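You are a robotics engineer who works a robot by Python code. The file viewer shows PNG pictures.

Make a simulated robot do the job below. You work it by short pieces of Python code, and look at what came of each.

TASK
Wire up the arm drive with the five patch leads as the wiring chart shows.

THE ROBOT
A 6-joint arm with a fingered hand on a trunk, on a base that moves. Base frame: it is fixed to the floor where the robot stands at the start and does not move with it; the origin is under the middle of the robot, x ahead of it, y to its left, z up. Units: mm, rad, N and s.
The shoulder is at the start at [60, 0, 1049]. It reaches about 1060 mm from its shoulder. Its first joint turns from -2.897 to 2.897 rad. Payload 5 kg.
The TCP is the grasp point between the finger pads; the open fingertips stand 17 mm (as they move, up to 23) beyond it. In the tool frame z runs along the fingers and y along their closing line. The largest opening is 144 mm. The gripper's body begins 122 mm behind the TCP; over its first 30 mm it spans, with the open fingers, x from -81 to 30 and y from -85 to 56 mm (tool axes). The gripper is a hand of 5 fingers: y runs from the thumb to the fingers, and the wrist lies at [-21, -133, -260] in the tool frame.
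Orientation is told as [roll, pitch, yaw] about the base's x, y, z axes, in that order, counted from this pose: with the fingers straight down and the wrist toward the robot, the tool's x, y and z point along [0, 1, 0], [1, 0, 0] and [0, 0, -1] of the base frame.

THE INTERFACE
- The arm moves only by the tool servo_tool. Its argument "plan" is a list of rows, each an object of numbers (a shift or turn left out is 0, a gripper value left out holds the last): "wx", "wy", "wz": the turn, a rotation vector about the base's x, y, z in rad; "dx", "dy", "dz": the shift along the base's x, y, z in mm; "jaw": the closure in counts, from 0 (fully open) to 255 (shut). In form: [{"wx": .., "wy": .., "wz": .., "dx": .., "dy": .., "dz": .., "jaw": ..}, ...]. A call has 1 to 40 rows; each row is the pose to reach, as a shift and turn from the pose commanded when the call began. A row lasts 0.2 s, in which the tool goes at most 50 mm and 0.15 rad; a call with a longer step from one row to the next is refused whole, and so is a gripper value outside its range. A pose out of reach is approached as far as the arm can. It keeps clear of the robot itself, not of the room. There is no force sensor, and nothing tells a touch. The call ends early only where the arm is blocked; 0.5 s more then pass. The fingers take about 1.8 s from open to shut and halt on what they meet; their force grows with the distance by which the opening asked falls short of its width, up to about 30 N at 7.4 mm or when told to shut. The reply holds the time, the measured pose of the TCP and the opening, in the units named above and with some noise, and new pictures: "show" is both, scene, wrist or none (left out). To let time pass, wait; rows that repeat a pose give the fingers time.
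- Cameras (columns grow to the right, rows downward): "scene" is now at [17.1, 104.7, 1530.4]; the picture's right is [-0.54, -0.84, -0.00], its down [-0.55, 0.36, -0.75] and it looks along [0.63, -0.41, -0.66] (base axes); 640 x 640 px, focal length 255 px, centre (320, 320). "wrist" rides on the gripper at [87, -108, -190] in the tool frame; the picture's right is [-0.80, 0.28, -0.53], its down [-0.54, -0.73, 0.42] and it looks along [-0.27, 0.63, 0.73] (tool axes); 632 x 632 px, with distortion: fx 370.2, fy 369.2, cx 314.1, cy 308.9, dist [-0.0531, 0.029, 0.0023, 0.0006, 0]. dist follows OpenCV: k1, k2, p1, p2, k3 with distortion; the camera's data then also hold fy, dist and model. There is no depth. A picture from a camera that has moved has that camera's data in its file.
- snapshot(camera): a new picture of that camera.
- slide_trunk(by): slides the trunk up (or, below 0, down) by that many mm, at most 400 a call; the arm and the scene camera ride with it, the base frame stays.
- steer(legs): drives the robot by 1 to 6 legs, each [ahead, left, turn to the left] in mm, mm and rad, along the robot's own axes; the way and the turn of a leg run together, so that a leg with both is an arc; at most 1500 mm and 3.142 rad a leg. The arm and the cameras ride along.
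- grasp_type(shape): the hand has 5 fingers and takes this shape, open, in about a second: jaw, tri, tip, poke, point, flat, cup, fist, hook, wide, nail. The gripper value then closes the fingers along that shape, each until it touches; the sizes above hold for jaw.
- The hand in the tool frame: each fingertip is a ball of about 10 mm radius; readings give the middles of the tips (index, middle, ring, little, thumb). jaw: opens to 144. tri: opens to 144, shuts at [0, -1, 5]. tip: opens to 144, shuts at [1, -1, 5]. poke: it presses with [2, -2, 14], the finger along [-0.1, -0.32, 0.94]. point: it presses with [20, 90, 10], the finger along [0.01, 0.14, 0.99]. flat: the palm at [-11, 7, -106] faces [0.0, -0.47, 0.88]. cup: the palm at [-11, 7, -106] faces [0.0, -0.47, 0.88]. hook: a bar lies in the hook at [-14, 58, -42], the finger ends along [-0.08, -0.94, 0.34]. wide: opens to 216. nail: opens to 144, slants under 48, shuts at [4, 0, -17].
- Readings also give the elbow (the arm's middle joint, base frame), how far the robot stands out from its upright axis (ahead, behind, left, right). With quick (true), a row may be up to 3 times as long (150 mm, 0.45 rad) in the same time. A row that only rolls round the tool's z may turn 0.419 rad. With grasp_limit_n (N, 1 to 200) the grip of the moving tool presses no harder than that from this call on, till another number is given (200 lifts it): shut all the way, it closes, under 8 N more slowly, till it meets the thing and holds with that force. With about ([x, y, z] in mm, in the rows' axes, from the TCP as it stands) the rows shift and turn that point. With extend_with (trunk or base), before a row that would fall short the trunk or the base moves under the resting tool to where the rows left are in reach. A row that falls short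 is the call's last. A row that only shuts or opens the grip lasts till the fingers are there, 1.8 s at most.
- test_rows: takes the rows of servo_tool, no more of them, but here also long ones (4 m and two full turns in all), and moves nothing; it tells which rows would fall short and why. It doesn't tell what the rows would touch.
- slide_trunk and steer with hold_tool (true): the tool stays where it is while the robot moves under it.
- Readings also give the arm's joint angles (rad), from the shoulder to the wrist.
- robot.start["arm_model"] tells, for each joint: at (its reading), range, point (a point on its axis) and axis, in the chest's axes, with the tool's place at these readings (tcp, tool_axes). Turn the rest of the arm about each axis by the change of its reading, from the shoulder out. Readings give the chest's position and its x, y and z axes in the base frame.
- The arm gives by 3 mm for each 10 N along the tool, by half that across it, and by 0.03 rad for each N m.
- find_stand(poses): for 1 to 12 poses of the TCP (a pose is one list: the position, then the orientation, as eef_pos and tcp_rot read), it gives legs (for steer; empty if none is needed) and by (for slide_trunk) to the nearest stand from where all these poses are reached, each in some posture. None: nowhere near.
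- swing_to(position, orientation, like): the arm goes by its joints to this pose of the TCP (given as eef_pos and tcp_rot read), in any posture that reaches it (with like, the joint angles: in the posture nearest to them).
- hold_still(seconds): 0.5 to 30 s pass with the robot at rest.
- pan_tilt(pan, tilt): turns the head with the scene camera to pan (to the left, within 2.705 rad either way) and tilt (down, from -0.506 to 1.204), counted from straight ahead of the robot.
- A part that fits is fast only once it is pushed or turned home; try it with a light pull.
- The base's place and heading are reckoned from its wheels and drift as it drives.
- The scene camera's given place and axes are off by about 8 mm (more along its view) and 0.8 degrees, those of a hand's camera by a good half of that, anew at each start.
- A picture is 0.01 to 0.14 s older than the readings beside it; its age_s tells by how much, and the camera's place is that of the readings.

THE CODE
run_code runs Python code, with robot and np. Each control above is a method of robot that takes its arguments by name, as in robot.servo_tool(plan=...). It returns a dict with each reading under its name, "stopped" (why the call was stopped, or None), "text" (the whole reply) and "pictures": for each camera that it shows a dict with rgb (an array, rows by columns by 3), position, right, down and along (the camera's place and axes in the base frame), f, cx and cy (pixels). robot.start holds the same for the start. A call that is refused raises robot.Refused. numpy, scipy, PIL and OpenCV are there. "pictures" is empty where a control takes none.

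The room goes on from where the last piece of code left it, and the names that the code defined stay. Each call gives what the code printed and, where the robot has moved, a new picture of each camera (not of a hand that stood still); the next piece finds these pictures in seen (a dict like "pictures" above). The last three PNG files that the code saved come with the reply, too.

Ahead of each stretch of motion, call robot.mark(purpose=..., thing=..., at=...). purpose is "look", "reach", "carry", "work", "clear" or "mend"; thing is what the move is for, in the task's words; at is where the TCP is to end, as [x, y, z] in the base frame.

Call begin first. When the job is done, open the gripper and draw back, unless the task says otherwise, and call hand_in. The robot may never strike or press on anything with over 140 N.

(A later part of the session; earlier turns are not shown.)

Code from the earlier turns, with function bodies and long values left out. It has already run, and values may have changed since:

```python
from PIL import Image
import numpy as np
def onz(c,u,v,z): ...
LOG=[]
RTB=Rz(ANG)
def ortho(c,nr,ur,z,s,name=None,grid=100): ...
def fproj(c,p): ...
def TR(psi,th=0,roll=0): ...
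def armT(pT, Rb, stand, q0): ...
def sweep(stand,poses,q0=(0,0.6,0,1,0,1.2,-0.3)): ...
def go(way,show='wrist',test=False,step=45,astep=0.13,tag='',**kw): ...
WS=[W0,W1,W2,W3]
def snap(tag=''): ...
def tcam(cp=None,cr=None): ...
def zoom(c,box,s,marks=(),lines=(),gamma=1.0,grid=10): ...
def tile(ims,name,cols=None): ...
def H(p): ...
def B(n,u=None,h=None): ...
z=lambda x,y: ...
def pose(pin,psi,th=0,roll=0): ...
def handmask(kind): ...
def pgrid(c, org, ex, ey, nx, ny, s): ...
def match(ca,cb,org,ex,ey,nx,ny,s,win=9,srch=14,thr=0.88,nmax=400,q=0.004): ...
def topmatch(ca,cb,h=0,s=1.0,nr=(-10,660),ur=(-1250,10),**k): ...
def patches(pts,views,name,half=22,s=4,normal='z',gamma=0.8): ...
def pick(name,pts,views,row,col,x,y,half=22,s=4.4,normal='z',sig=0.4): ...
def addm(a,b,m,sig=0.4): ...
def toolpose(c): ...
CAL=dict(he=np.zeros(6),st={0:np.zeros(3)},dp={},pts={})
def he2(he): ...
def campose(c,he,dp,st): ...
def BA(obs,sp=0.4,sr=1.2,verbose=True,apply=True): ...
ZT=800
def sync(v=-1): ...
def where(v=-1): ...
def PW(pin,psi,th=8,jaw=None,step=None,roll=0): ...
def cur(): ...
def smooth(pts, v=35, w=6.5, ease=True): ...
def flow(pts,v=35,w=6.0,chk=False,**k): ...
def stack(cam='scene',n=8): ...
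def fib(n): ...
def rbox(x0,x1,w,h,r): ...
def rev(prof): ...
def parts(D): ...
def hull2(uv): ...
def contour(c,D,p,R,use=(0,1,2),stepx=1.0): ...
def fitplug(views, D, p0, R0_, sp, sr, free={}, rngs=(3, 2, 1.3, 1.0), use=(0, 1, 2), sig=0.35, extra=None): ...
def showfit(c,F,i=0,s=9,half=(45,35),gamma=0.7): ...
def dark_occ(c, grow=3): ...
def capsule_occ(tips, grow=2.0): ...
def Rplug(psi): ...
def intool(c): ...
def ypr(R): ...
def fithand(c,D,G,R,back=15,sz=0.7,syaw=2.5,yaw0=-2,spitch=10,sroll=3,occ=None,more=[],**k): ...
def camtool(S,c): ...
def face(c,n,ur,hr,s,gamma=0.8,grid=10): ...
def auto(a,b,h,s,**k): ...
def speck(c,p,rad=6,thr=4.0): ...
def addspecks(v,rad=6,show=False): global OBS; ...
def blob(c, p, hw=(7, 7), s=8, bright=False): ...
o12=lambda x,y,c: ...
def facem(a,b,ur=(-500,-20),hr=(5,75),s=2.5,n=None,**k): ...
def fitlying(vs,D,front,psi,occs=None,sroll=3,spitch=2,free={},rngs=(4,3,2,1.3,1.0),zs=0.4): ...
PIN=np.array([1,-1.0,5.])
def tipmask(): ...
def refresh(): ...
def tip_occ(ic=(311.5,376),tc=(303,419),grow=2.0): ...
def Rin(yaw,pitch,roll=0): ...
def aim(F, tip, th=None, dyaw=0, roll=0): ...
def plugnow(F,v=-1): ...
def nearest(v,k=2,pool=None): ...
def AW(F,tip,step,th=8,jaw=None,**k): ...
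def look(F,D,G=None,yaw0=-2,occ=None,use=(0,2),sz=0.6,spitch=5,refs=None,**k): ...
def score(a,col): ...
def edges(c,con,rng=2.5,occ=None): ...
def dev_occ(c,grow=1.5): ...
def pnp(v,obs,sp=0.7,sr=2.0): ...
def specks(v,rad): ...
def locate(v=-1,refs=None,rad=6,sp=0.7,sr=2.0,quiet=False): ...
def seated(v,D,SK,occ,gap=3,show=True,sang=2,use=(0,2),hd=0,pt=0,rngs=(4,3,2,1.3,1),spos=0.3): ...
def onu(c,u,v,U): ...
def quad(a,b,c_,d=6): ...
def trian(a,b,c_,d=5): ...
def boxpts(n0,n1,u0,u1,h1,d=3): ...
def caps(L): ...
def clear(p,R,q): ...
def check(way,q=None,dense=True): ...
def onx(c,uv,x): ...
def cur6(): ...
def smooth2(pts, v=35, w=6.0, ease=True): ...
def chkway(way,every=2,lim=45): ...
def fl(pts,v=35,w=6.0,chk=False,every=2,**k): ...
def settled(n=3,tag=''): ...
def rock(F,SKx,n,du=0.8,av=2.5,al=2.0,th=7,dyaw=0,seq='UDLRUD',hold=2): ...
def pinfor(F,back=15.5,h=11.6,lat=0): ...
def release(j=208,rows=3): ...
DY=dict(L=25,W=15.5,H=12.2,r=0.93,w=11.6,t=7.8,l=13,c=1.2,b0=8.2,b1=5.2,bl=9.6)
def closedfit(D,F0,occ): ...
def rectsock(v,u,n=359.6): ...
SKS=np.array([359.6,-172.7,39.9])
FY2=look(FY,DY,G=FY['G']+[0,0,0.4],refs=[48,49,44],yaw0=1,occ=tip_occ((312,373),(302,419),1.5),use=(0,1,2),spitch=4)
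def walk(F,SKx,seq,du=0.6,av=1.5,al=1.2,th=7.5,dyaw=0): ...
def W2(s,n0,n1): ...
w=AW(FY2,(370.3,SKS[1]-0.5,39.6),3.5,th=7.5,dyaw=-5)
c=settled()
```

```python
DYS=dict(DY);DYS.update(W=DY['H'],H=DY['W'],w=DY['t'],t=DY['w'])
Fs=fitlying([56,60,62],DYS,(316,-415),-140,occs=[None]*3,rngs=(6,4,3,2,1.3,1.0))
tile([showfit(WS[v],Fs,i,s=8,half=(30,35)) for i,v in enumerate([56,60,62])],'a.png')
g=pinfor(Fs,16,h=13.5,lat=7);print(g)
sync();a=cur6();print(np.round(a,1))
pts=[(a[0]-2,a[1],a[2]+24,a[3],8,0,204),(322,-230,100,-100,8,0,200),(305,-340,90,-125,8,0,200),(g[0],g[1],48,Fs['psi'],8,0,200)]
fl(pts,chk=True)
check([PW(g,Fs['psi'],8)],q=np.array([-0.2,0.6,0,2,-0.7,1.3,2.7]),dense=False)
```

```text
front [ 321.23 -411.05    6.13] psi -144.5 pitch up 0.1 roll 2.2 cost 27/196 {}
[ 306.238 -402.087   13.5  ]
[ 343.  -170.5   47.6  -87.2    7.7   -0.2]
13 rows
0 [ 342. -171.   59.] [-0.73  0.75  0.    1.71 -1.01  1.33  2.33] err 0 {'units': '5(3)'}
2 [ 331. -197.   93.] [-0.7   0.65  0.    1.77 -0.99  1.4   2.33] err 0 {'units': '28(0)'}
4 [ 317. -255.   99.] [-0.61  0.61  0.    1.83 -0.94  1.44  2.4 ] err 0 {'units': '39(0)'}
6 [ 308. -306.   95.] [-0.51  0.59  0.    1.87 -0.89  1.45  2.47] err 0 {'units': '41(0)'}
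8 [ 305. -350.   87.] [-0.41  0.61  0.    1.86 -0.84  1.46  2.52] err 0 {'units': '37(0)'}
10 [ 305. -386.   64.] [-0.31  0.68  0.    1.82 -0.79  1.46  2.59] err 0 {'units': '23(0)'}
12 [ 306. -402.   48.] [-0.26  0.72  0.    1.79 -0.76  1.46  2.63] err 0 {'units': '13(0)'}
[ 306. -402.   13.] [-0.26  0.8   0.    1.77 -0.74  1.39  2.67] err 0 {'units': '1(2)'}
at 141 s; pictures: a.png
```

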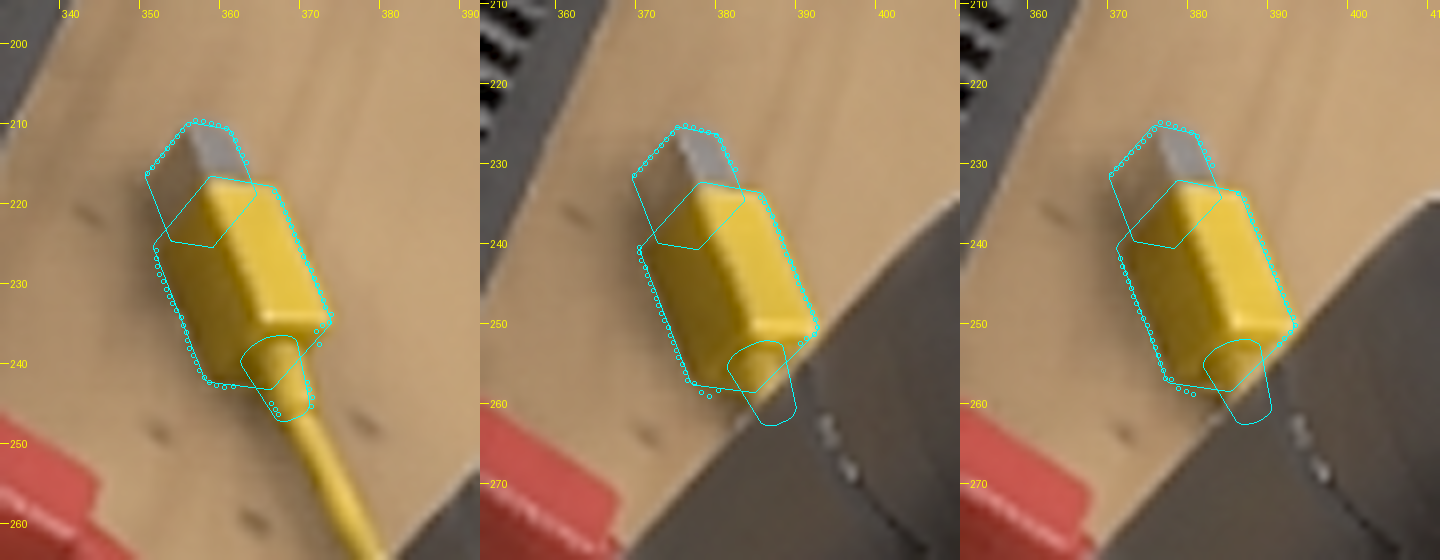

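```python
TH200=np.array([0.3,-27.1,4.0])
def thumbpose(P,psi,th): 
    R=TR(psi,th);return B(P)-R@TH200,R
def sidept(F,back,lat,h): return pinfor(F,back,h,lat)
p,R=thumbpose(sidept(Fs,14,-19,14.5),-132,11);g=H(p+R@PIN);print(g)
check([(p,R)],q=np.array([-0.2,0.6,0,2,-0.7,1.3,2.7]),dense=False)
pts=[(a[0]-2,a[1],a[2]+24,a[3],8,0,206),(322,-230,100,-98,8,0,200),(305,-335,90,-120,10,0,200),(g[0],g[1],46,-132,11,0,200)]
robot.mark(purpose='clear',thing='yellow plug in the controller SHOULDER socket',at=list(map(float,pose(pts[0][:3],*pts[0][3:6])[0])))
r=go(release(206,2),tag='yel1 open',show='none')
robot.mark(purpose='reach',thing='yellow lead, second plug',at=list(map(float,p)))
r=fl(pts,tag='yel2 pre');print(r['fingertips'])
c=settled();locate(refs=[49,53,45,54])
Fs=fitlying([len(WS)-1],DYS,Fs['front'],Fs['psi'],occs=[tip_occ((317,364),(298,431))])
showfit(c,Fs,0,s=9).save('a.png')
```

```text
[ 311.755 -408.601   13.652]
[ 312. -409.   14.] [-0.31  0.76  0.    1.87 -0.87  1.28  2.7 ] err 0 {'units': '7(2)'}
t 142.6 T [ 338.1 -169.5   53.7] err [-2.8  2.6  1.2] [1. 0. 3.] w 29.5 q [-0.733, 0.771, 0.0, 1.698, -1.005, 1.321, 2.342]
t 145.3 T [ 307.7 -409.6   47.8] err [-2.1 -1.1 -2.9] [ 6.  1. -3.] w 31.7 q [-0.305, 0.689, 0.0, 1.888, -0.873, 1.328, 2.651]
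W 63
[[1.1, 26.2, 5.7], [-13.2, -6.2, -66.9], [-34.6, -11.2, -79.0], [-50.7, -12.2, -87.6], [-0.2, -27.5, 4.3]]
settled after 1 d 0.0030
locate 63 specks 5 obs 14 med 0.53 dp [-0.222  0.27  -0.191 -0.254  0.136 -2.075] sd [0.316 0.286 0.476 1.333 1.659 1.048]
pin [ 310.23 -409.75   43.62] psi -132.17 th 10.86 roll -0.21
front [ 321.01 -410.47    6.07] psi -144.9 pitch up 0.2 roll -0.7 cost 5/49 {}
at 145 s; pictures: scene, wrist, a.png
```

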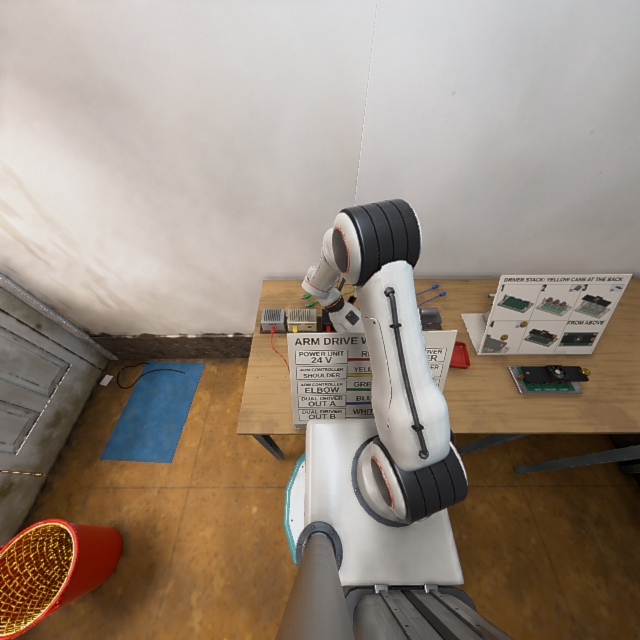

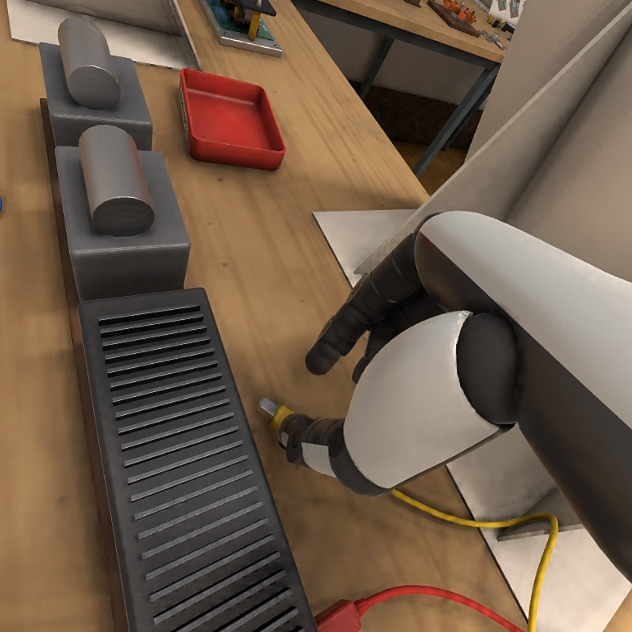

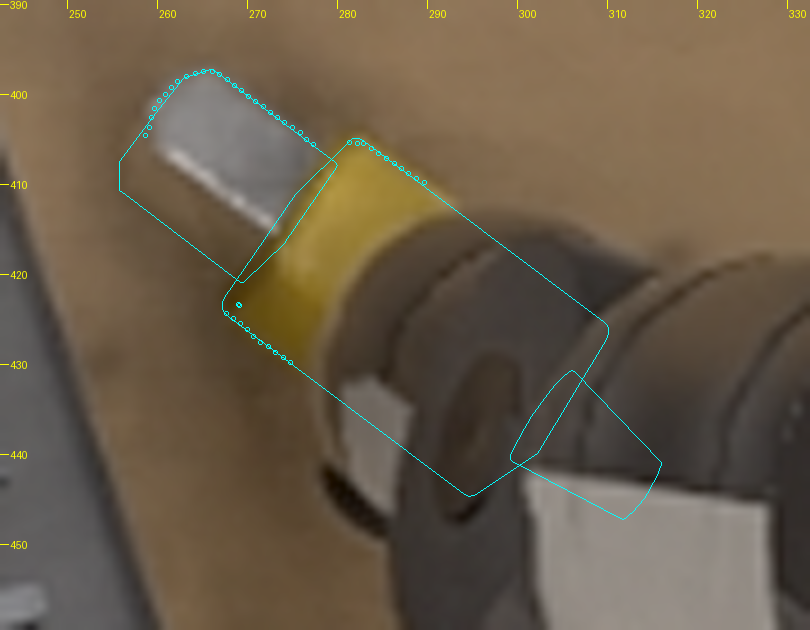

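```python
sync();TH200=np.array([0,-27.4,4.2])
robot.mark(purpose='work',thing='tip the second yellow plug flat',at=list(map(float,thumbpose(sidept(Fs,14,3,24),-135,10)[0])))
T_=lambda lat,h,psi,th,st:(*thumbpose(sidept(Fs,14,lat,h),psi,th),None,st)
way=[T_(-19.5,22,-132,11,12),T_(-19,14.6,-132,11,8),T_(-15.5,14.8,-132,11,4),T_(3,24,-135,10,4.5)]
r=go(way,tag='yel2 tip')
c=settled();locate(refs=[63])
zoom(c,(240,340,350,450),8).save('a.png')
```

```text
t 147.6 T [ 289.2 -417.9   29.6] err [-1.1  1.9  1.5] [ 0. -1.  6.] w 31.7 q [-0.284, 0.709, 0.0, 1.918, -0.843, 1.286, 2.693]
W 64
settled after 1 d 0.0030
locate 64 specks 6 obs 54 med 0.53 dp [ 0.927 -0.304  0.989 -1.606  0.916  0.465] sd [0.127 0.139 0.283 0.974 1.273 0.622]
pin [ 293.05 -419.69   25.25] psi -134.73 th 10.22 roll 0.02
at 148 s; pictures: scene, wrist, a.png
```

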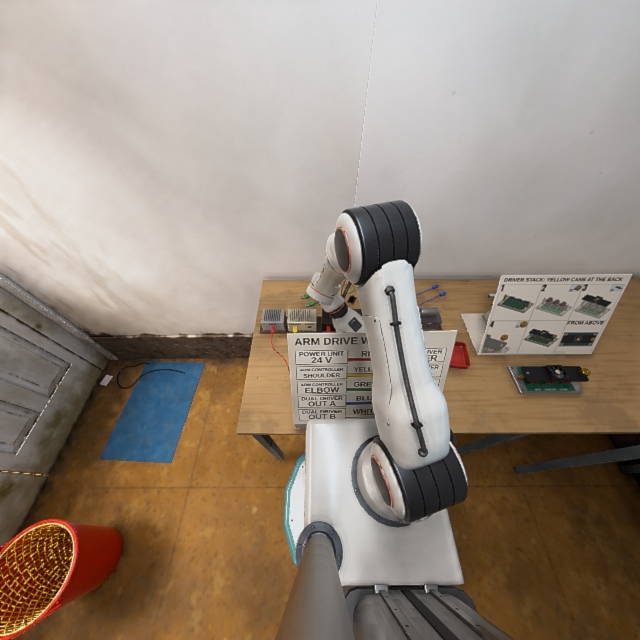

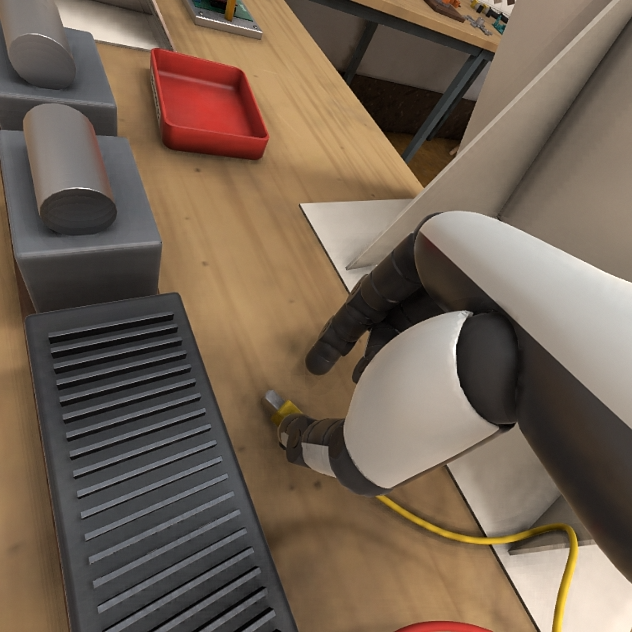

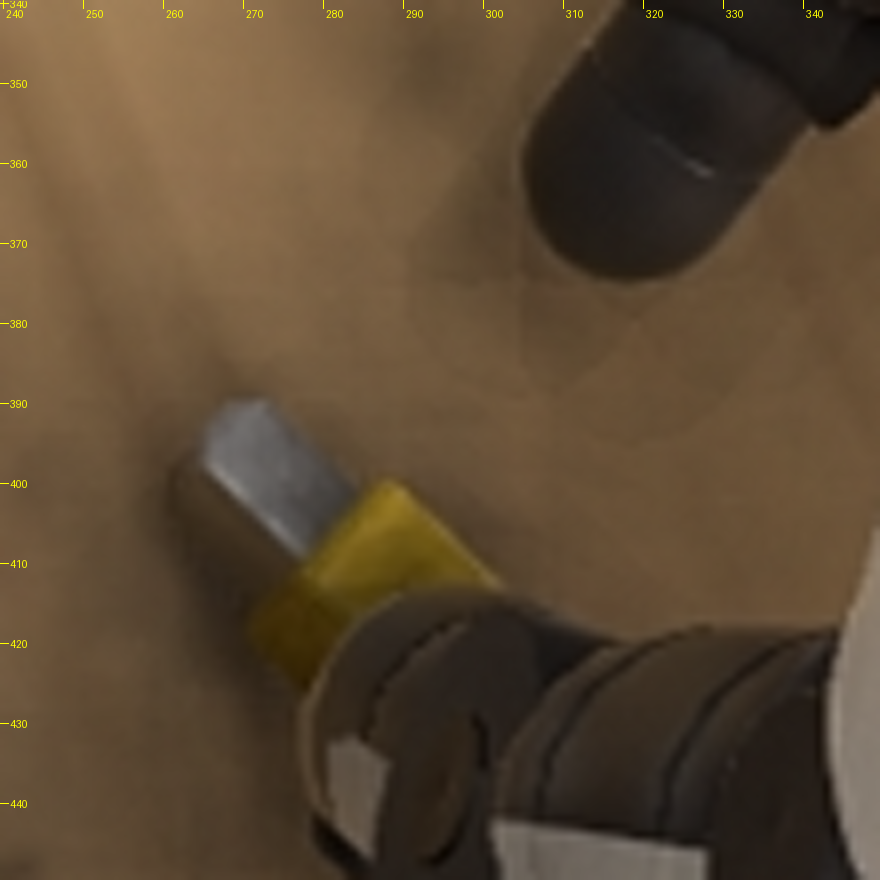

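```python
OO=tip_occ((317,364),(298,433),1.5)
Fs2=fitlying([64],DYS,(308,-419),-158,occs=[OO],sroll=15,zs=1.0,rngs=(8,6,4,3,2,1.3,1.0))
showfit(WS[64],Fs2,0,s=9).save('a.png')
c=WS[64];print('thumb',H(c['tp']+c['tR']@TH200))
Image.fromarray(ortho(c,(120,360),(-480,-240),ZT+5,4,grid=20)).save('b.png')
```

```text
front [ 306.65 -419.75    6.23] psi -155.3 pitch up -0.0 roll 0.3 cost 5/56 {}
thumb [ 310.831 -400.139   25.854]
at 148 s; pictures: a.png, b.png
```

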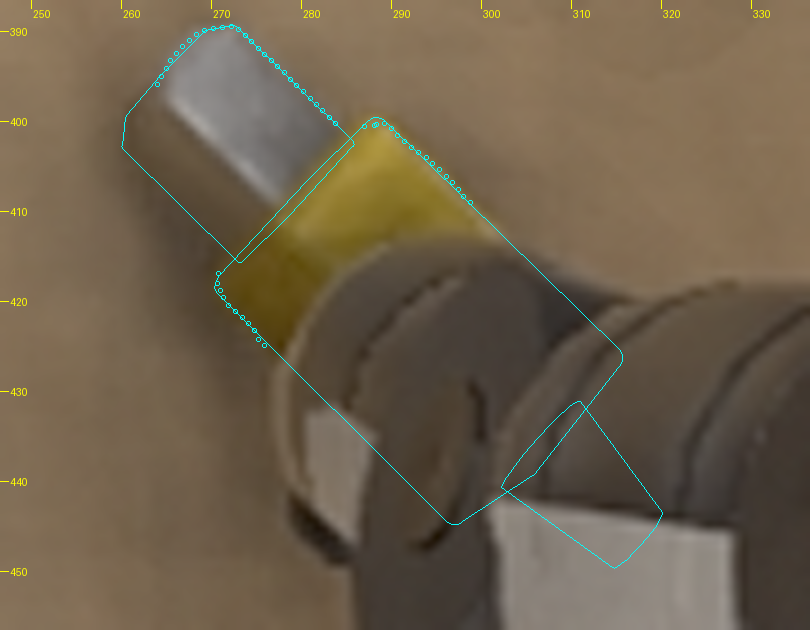

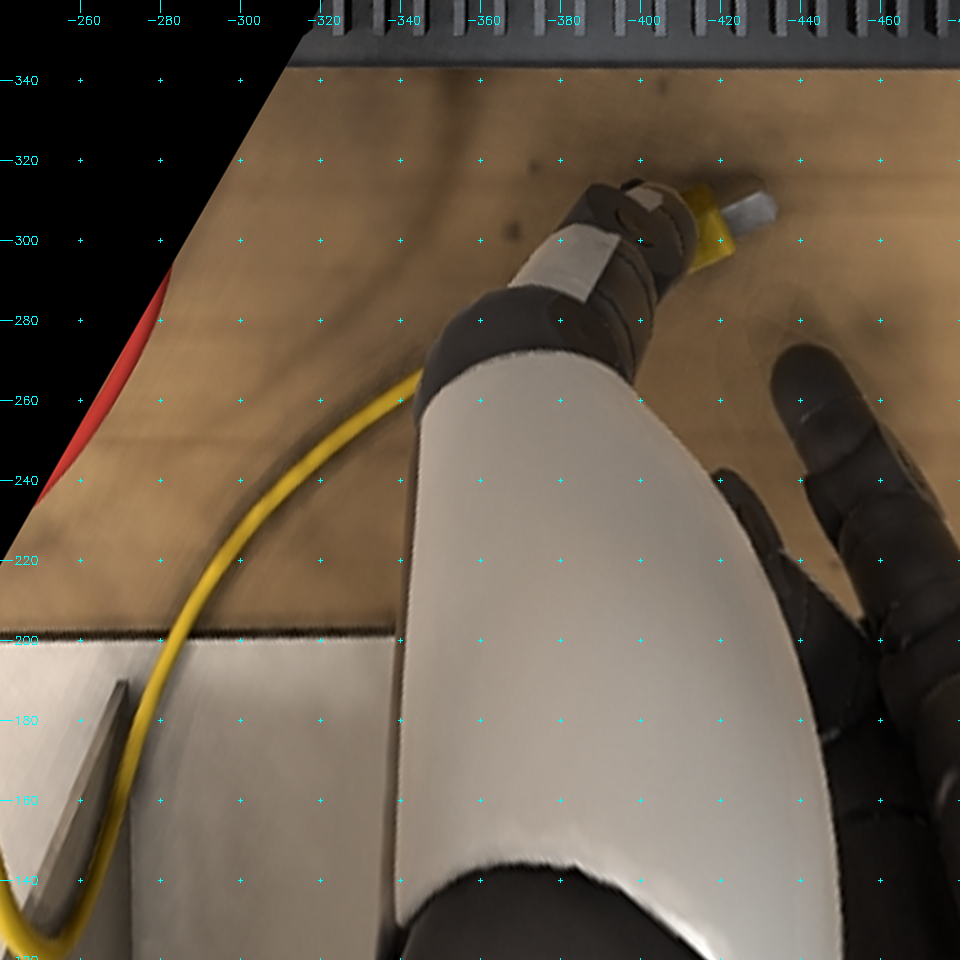

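```python
c=WS[64];ct=intool(c);ft=np.array(c['r']['fingertips']);print(ft, ct['position'])
marks=[]
for k in(0,4):
    for dz in(0,4):
        P_=ft[k]+[0,0,dz];uv=fproj(ct,P_)[0];Z=(P_-ct['position'])@ct['along'];marks.append((uv[0],uv[1],10*370/Z));print(k,dz,uv,10*370/Z)
zoom(c,(260,330,350,470),7,marks=marks,gamma=0.6).save('a.png')
print({k:(v if np.size(v)<10 else '...') for k,v in CAL.items() if k not in('pts','dp')})
print([(t,round(H(np.array(r_['eef_pos']))[2],1)) for t,r_ in LOG if 'down' in t or 'shut' in t or 'close' in t])
```

```text
[[  1.1  26.2   5.7]
 [-13.2  -6.2 -66.9]
 [-34.6 -11.2 -79. ]
 [-50.7 -12.2 -87.6]
 [ -0.2 -27.5   4.3]] [  89.02  -108.665 -190.421]
0 0 [318.32  358.354] 14.713259999489683
0 4 [315.152 360.256] 14.544613855930498
4 0 [296.287 432.098] 17.05304021101355
4 4 [292.933 433.297] 16.82690336730328
Traceback (most recent call last):
  File "code121", line 7, in <module>
    print({k:(v if np.size(v)<10 else '...') for k,v in CAL.items() if k not in('pts','dp')})
                   ~~~~~~~^^^
ValueError: setting an array element with a sequence. The requested array has an inhomogeneous shape after 2 dimensions. The detected shape was (5020, 2) + inhomogeneous part.
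at 148 s; pictures: a.png
```

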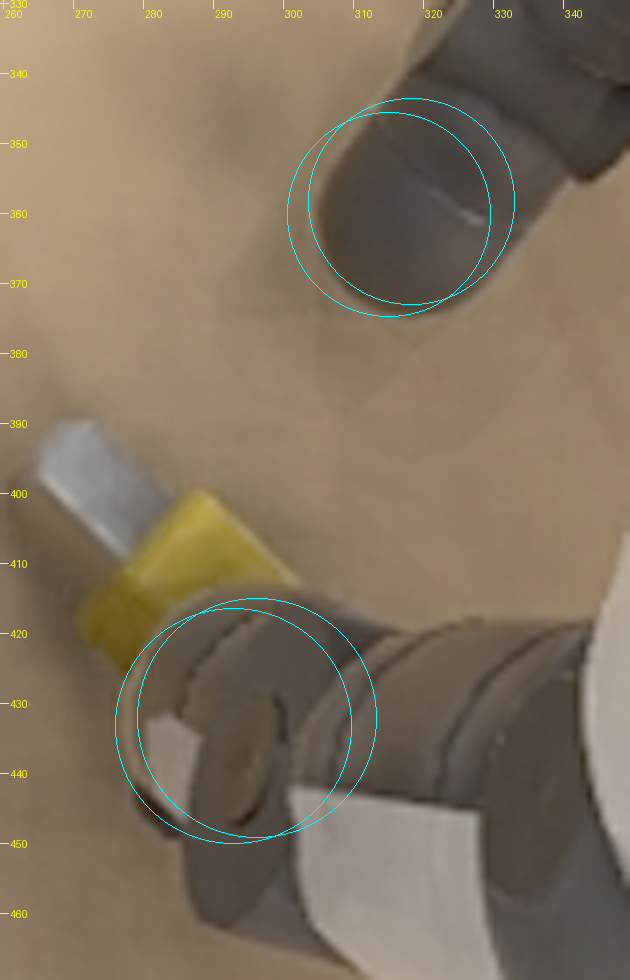

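```python
sync()
T_=lambda F,back,lat,h,psi,th,st:(*thumbpose(sidept(F,back,lat,h),psi,th),None,st)
way=[T_(Fs2,19,-19,23,-135,10,8),T_(Fs2,20,-19,15,-135,10,8),T_(Fs2,20,8,14.6,-140,9,7)]
check(way,dense=False)
robot.mark(purpose='mend',thing='second yellow plug, rolled on its side: slide it out and tip it flat',at=list(map(float,way[-1][0])))
r=go(way,tag='yel2 slide')
c=settled();locate(refs=[64,63])
Fs3=fitlying([65],DYS,(284,-430),-155,occs=[OO],sroll=15,zs=1.0,rngs=(8,6,4,3,2,1.3,1.0))
showfit(c,Fs3,0,s=9).save('a.png')
```

```text
[ 298. -414.   22.] [-0.29  0.73  0.    1.9  -0.84  1.29  2.69] err 0 {'units': '20(2)'}
[ 298. -413.   14.] [-0.29  0.75  0.    1.89 -0.83  1.28  2.7 ] err 0 {'units': '17(2)'}
[ 272. -423.   14.] [-0.26  0.72  0.    1.94 -0.78  1.27  2.73] err 0 {'units': '37(2)'}
t 149.5 T [ 268.7 -421.7   19.1] err [-0.8  0.5  0.4] [ 4. -2. -1.] w 31.7 q [-0.265, 0.719, 0.0, 1.943, -0.778, 1.267, 2.73]
W 65
settled after 1 d 0.0057
locate 65 specks 7 obs 52 med 0.42 dp [ 0.882 -0.792  0.313 -1.     1.437 -0.928] sd [0.142 0.12  0.27  0.867 1.142 0.537]
pin [ 271.33 -422.61   14.04] psi -140.20 th 9.01 roll -0.09
front [ 278.33 -427.98    6.27] psi -156.9 pitch up 0.0 roll -14.7 cost 26/45 {}
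at 150 s; pictures: scene, wrist, a.png
```

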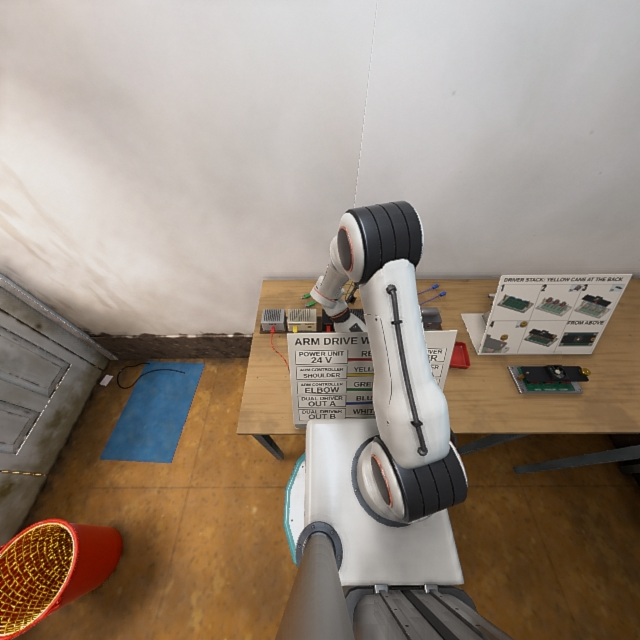

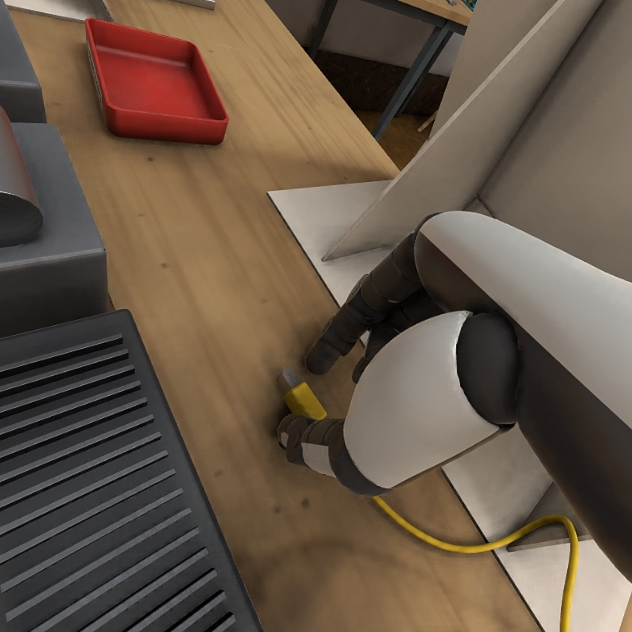

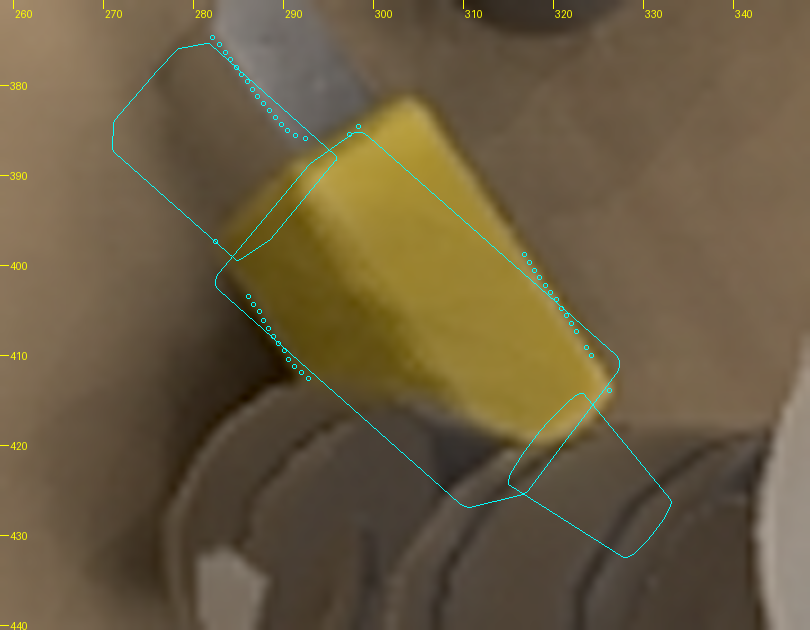

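```python
c=WS[65];a=H(onz(c,298,384.5,ZT+13.8));b=H(onz(c,321.5,417,ZT+13.8));d=a-b;ps=np.degrees(np.arctan2(d[1],d[0]))-90;print(a,b,ps)
Fs3=fitlying([65],DYS,a,ps,occs=[OO],sroll=8,zs=0.7,rngs=(3,2,1.3,1.0))
showfit(c,Fs3,0,s=9).save('a.png')
IX200=np.array([1.1,26.2,5.7])
print('thumb',H(c['tp']+c['tR']@TH200),'index',H(c['tp']+c['tR']@IX200))
def ixpose(P,psi,th): 
    R=TR(psi,th);return B(P)-R@IX200,R
I_=lambda F,back,lat,h,psi,th,st:(*ixpose(sidept(F,back,lat,h),psi,th),None,st)
way=[I_(Fs3,13,19,14.5,-150,8,7),I_(Fs3,13,15.5,14.8,-150,8,4),I_(Fs3,13,-1,23,-150,8,4.5)]
check(way,dense=False)
```

```text
[ 274.234 -429.817   13.8  ] [ 270.564 -405.266   13.8  ] -171.4969468189089
front [ 274.72 -429.64    6.18] psi -173.5 pitch up 0.1 roll 3.1 cost 7/89 {}
thumb [ 290.897 -404.859   14.718] index [ 250.561 -440.179   13.327]
[ 278. -405.   15.] [-0.25  0.76  0.    1.84 -0.69  1.37  2.73] err 0 {'units': '24(2)'}
[ 281. -405.   15.] [-0.25  0.77  0.    1.83 -0.69  1.38  2.73] err 0 {'units': '21(2)'}
[ 298. -403.   24.] [-0.24  0.78  0.    1.78 -0.7   1.43  2.69] err 0 {'units': '11(1)'}
at 150 s; pictures: a.png
```

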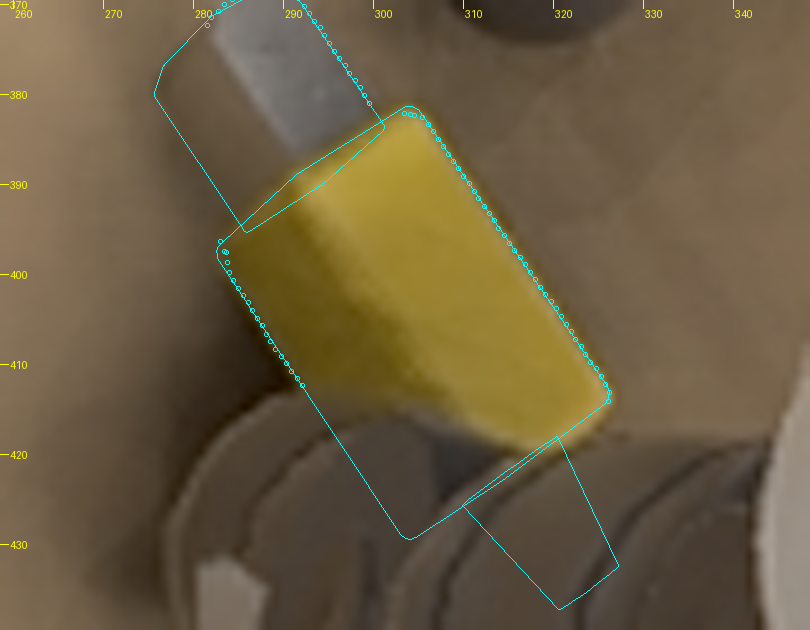

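```python
sync()
way=[I_(Fs3,14,21,15.5,-152,8,9),I_(Fs3,14,16,16,-156,8,4),I_(Fs3,14,0,23,-158,8,4.5)]
check(way,dense=False)
r=go(way,tag='yel2 tip2')
c=settled();locate(refs=[65,64])
zoom(c,(240,330,360,450),8).save('a.png')
```

```text
[ 276. -405.   16.] [-0.24  0.76  0.    1.84 -0.67  1.38  2.74] err 0 {'units': '25(2)'}
[ 282. -406.   17.] [-0.22  0.78  0.    1.8  -0.65  1.42  2.75] err 0 {'units': '18(2)'}
[ 298. -405.   24.] [-0.21  0.8   0.    1.73 -0.65  1.48  2.73] err 0 {'units': '7(1)'}
t 151.6 T [ 294.8 -403.6   28.8] err [-1.8  0.9  0.3] [ 2. -2.  2.] w 31.7 q [-0.213, 0.798, 0.0, 1.73, -0.654, 1.48, 2.728]
W 66
settled after 1 d 0.0034
locate 66 specks 6 obs 23 med 0.31 dp [-1.123  0.882  0.456 -0.316  0.498  1.133] sd [0.146 0.175 0.182 0.883 1.591 0.73 ]
pin [ 297.04 -405.9    23.81] psi -157.79 th 7.98 roll 0.01
at 152 s; pictures: scene, wrist, a.png
```

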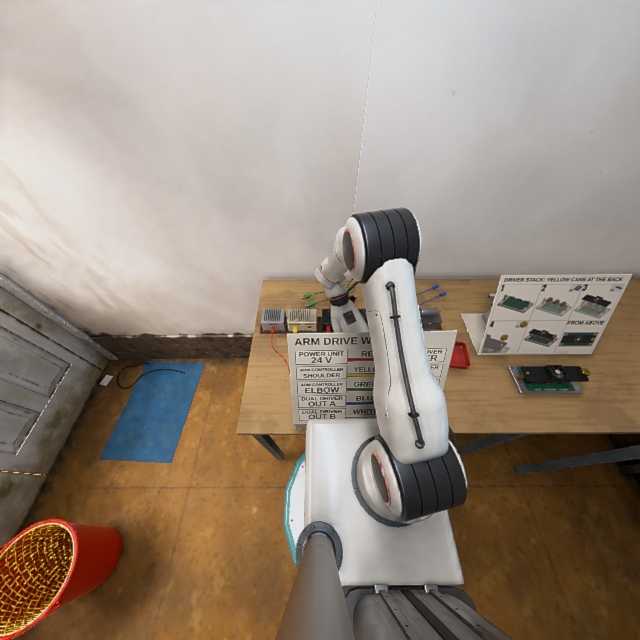

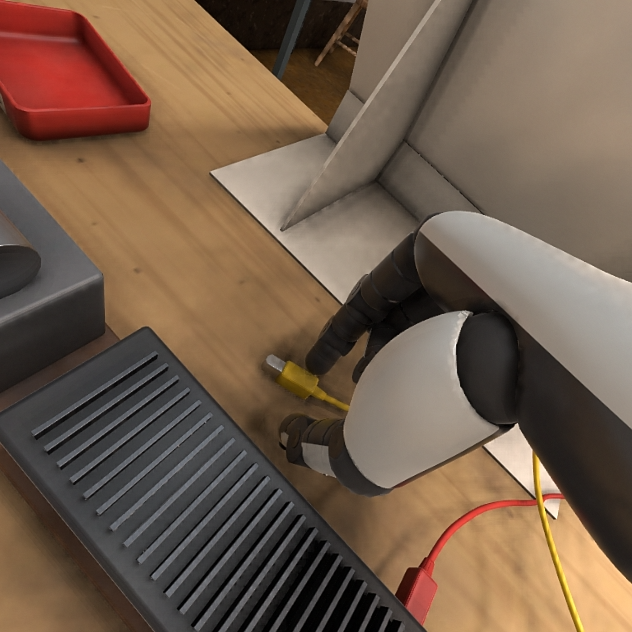

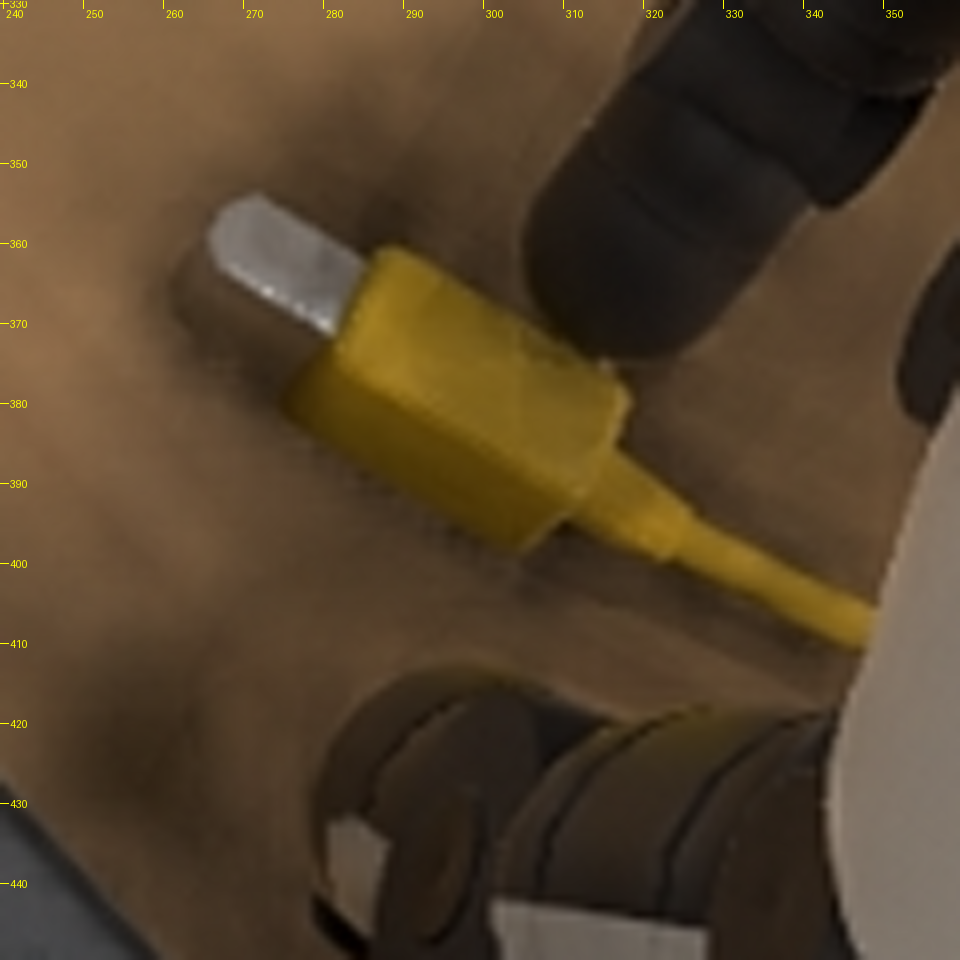

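```python
c=WS[66];a=H(onz(c,285.5,365.5,ZT+13.8));b=H(onz(c,315,385,ZT+13.8));d=a-b;ps=np.degrees(np.arctan2(d[1],d[0]))-90;print(a,b,ps)
Fs4=fitlying([66],DYS,a,ps,occs=[OO],sroll=8,zs=0.7,rngs=(3,2,1.3,1.0))
showfit(c,Fs4,0,s=9).save('a.png')
for nm,P_ in(('thumb',TH200),('index',IX200),('index2',np.array([-0.4,25.2,9.3]))):
    q=H(c['tp']+c['tR']@P_);x=(RTB.T@Fs4['R'])[:2,0];dd=q[:2]-Fs4['front'][:2];print(nm,q,'back %.1f lat %.1f'%(-dd@x,dd@[x[1],-x[0]]))
c=WS[65];q=H(c['tp']+c['tR']@np.array([-1.5,-28.4,7.8]));x=(RTB.T@Fs3['R'])[:2,0];dd=q[:2]-Fs3['front'][:2];print('thumb2 in 65',q,-dd@x,dd@[x[1],-x[0]])
c=WS[64];q=H(c['tp']+c['tR']@np.array([-1.5,-28.4,7.8]));x=(RTB.T@Fs2['R'])[:2,0];dd=q[:2]-Fs2['front'][:2];print('thumb2 in 64',q,-dd@x,dd@[x[1],-x[0]])
```

```text
[ 288.914 -428.217   13.8  ] [ 282.563 -404.938   13.8  ] -164.73950037423998
front [ 289.46 -428.01    6.1 ] psi -162.5 pitch up -0.4 roll -2.6 cost 13/106 {}
thumb [ 321.063 -394.908   24.455] back 22.1 lat -40.1
index [ 271.928 -416.366   23.134] back 16.4 lat 13.2
index2 [ 272.481 -415.076   19.361] back 17.4 lat 12.3
thumb2 in 65 [ 291.082 -403.51    10.929] 24.09381014561239 -19.229006977131878
thumb2 in 64 [ 310.939 -398.84    22.045] 17.20133960159539 -12.641504611900746
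at 152 s; pictures: a.png
```

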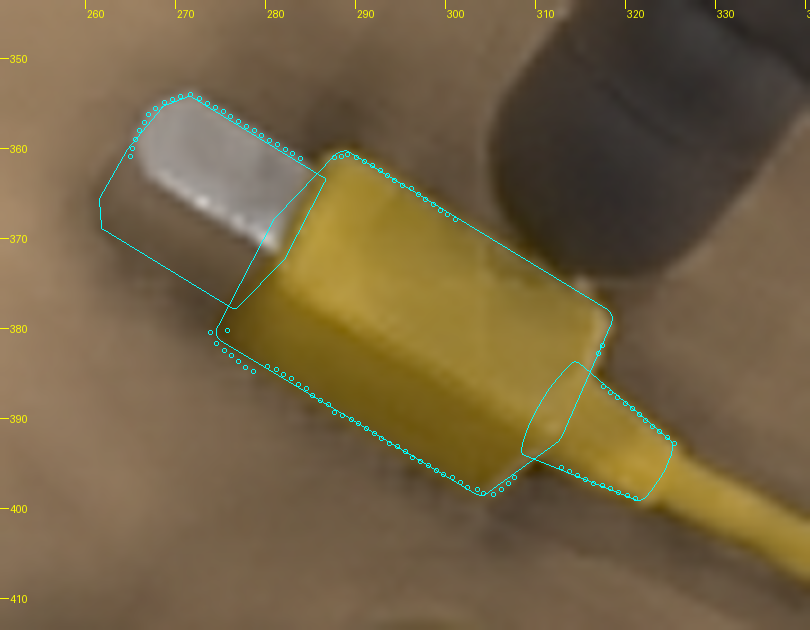

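```python
sync();TH200=np.array([-0.5,-27.6,7.5])
way=[T_(Fs4,14,-30,28,-156,8,10),T_(Fs4,13,-12,30,-155,8,12),T_(Fs4,13,-3.3,29,-155,8,9),T_(Fs4,13,-3.3,23.6,-155,8,3),T_(Fs4,13,-3.3,23.6,-155,8,3),T_(Fs4,13,-25,23.8,-155,8,4.4)]
check(way,dense=False)
r=go(way,tag='yel2 roll')
c=settled();locate(refs=[65,66])
zoom(c,(240,350,360,470),8).save('a.png')
```

```text
[ 290. -417.   31.] [-0.2   0.76  0.    1.79 -0.67  1.45  2.72] err 0 {'units': '18(1)'}
[ 273. -424.   33.] [-0.19  0.72  0.    1.86 -0.67  1.41  2.73] err 0 {'units': '34(2)'}
[ 265. -427.   32.] [-0.19  0.71  0.    1.89 -0.67  1.39  2.74] err 0 {'units': '40(2)'}
[ 265. -427.   26.] [-0.19  0.72  0.    1.88 -0.67  1.38  2.75] err 0 {'units': '38(2)'}
[ 265. -427.   26.] [-0.19  0.72  0.    1.88 -0.67  1.38  2.75] err 0 {'units': '38(2)'}
[ 286. -420.   26.] [-0.2   0.76  0.    1.81 -0.68  1.43  2.72] err 0 {'units': '20(2)'}
t 154.7 T [ 283.8 -417.4   31.6] err [-0.   1.9  0.3] [ 3.  1. -1.] w 30.6 q [-0.201, 0.761, 0.0, 1.796, -0.675, 1.435, 2.716]
W 67
settled after 1 d 0.0040
locate 67 specks 5 obs 52 med 0.42 dp [ 0.18  -0.241 -1.637 -1.898  0.651 -0.078] sd [0.108 0.086 0.279 1.034 1.229 0.529]
pin [ 285.99 -420.44   26.51] psi -155.08 th 7.79 roll 0.11
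at 155 s; pictures: scene, wrist, a.png
```

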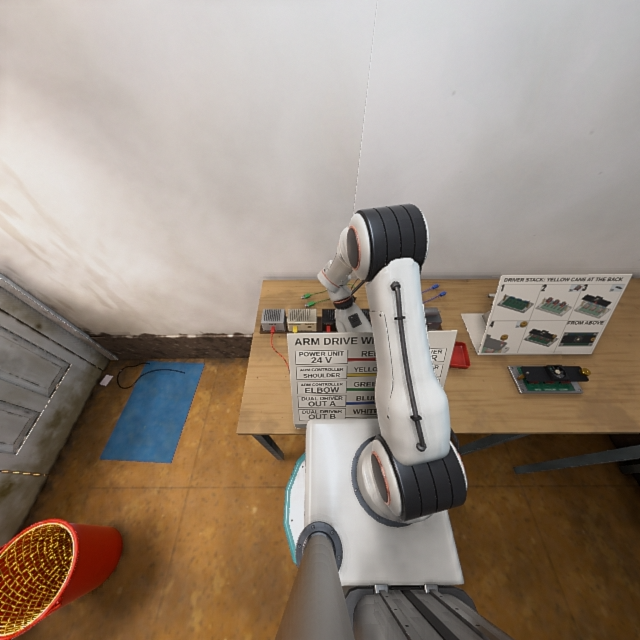

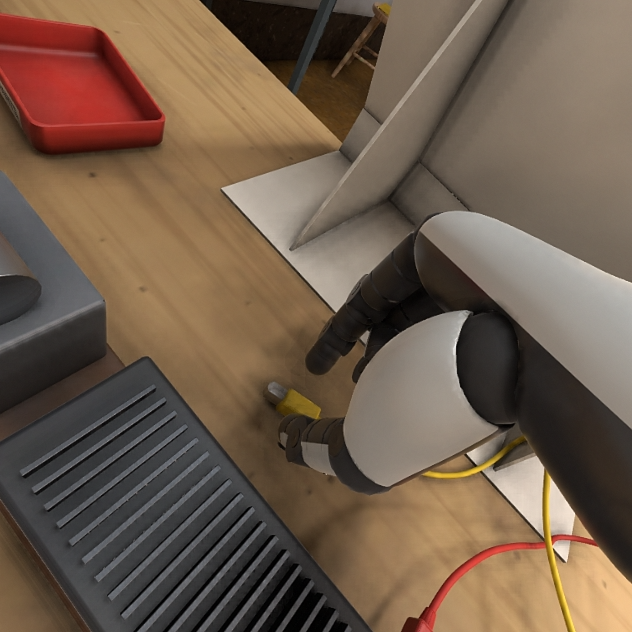

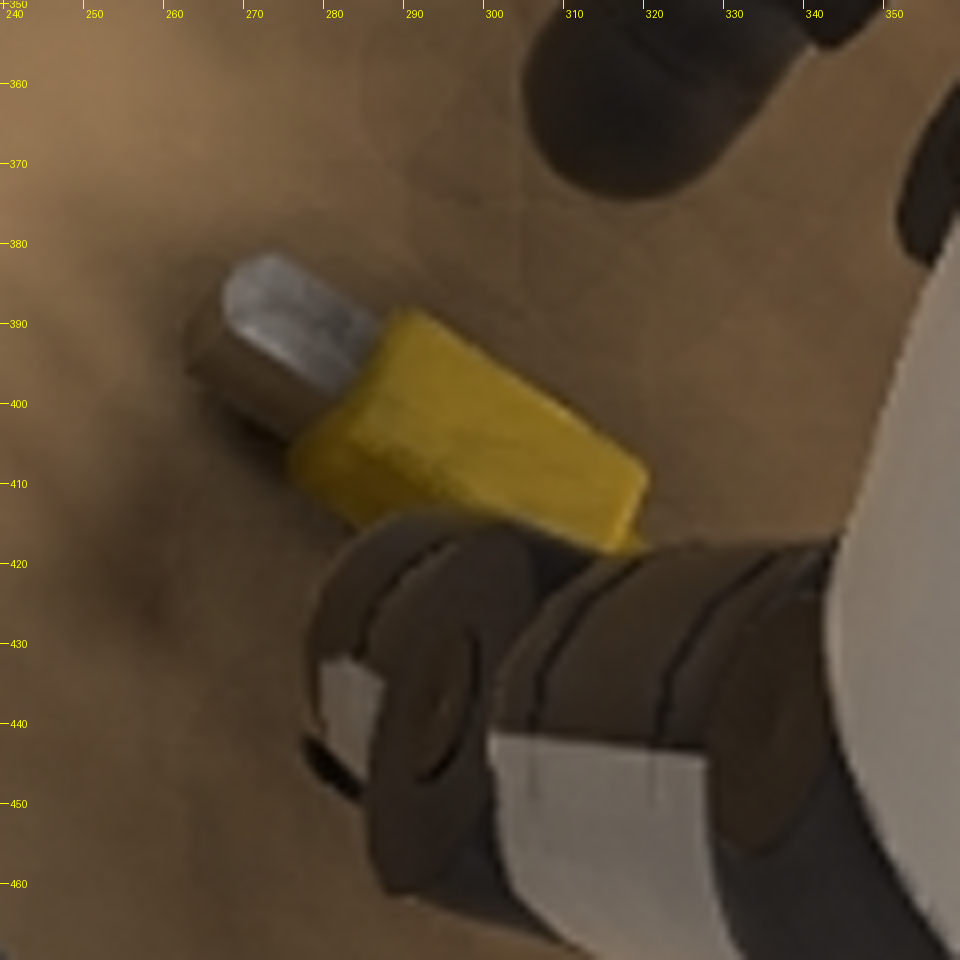

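```python
c=WS[67];a=H(onz(c,286.5,393.5,ZT+13.8));b=H(onz(c,318,414,ZT+13.8));d=a-b;ps=np.degrees(np.arctan2(d[1],d[0]))-90;print(a,b,ps)
Fs5=fitlying([67],DYS,a,ps,occs=[OO],sroll=12,zs=0.7,rngs=(3,2,1.3,1.0))
showfit(c,Fs5,0,s=9).save('a.png')
print(c['r']['fingertips'])
q=H(c['tp']+c['tR']@TH200);x=(RTB.T@Fs5['R'])[:2,0];dd=q[:2]-Fs5['front'][:2];print('thumb',q,-dd@x,dd@[x[1],-x[0]])
tile([zoom(WS[v],(360,400,632,632),2.6,gamma=0.8,grid=50) for v in(63,65,66,67)],'b.png',cols=2)
```

```text
[ 290.597 -428.69    13.8  ] [ 282.798 -404.845   13.8  ] -161.89003424858345
front [ 290.72 -427.99    6.04] psi -163.2 pitch up 0.4 roll -1.2 cost 10/82 {}
[[1.1, 26.2, 5.7], [-13.2, -6.2, -66.9], [-34.6, -11.2, -79.0], [-50.7, -12.2, -87.6], [0.8, -27.1, 4.6]]
thumb [ 309.628 -408.192   23.779] 13.473367329305578 -23.829630137080517
at 155 s; pictures: a.png, b.png
```

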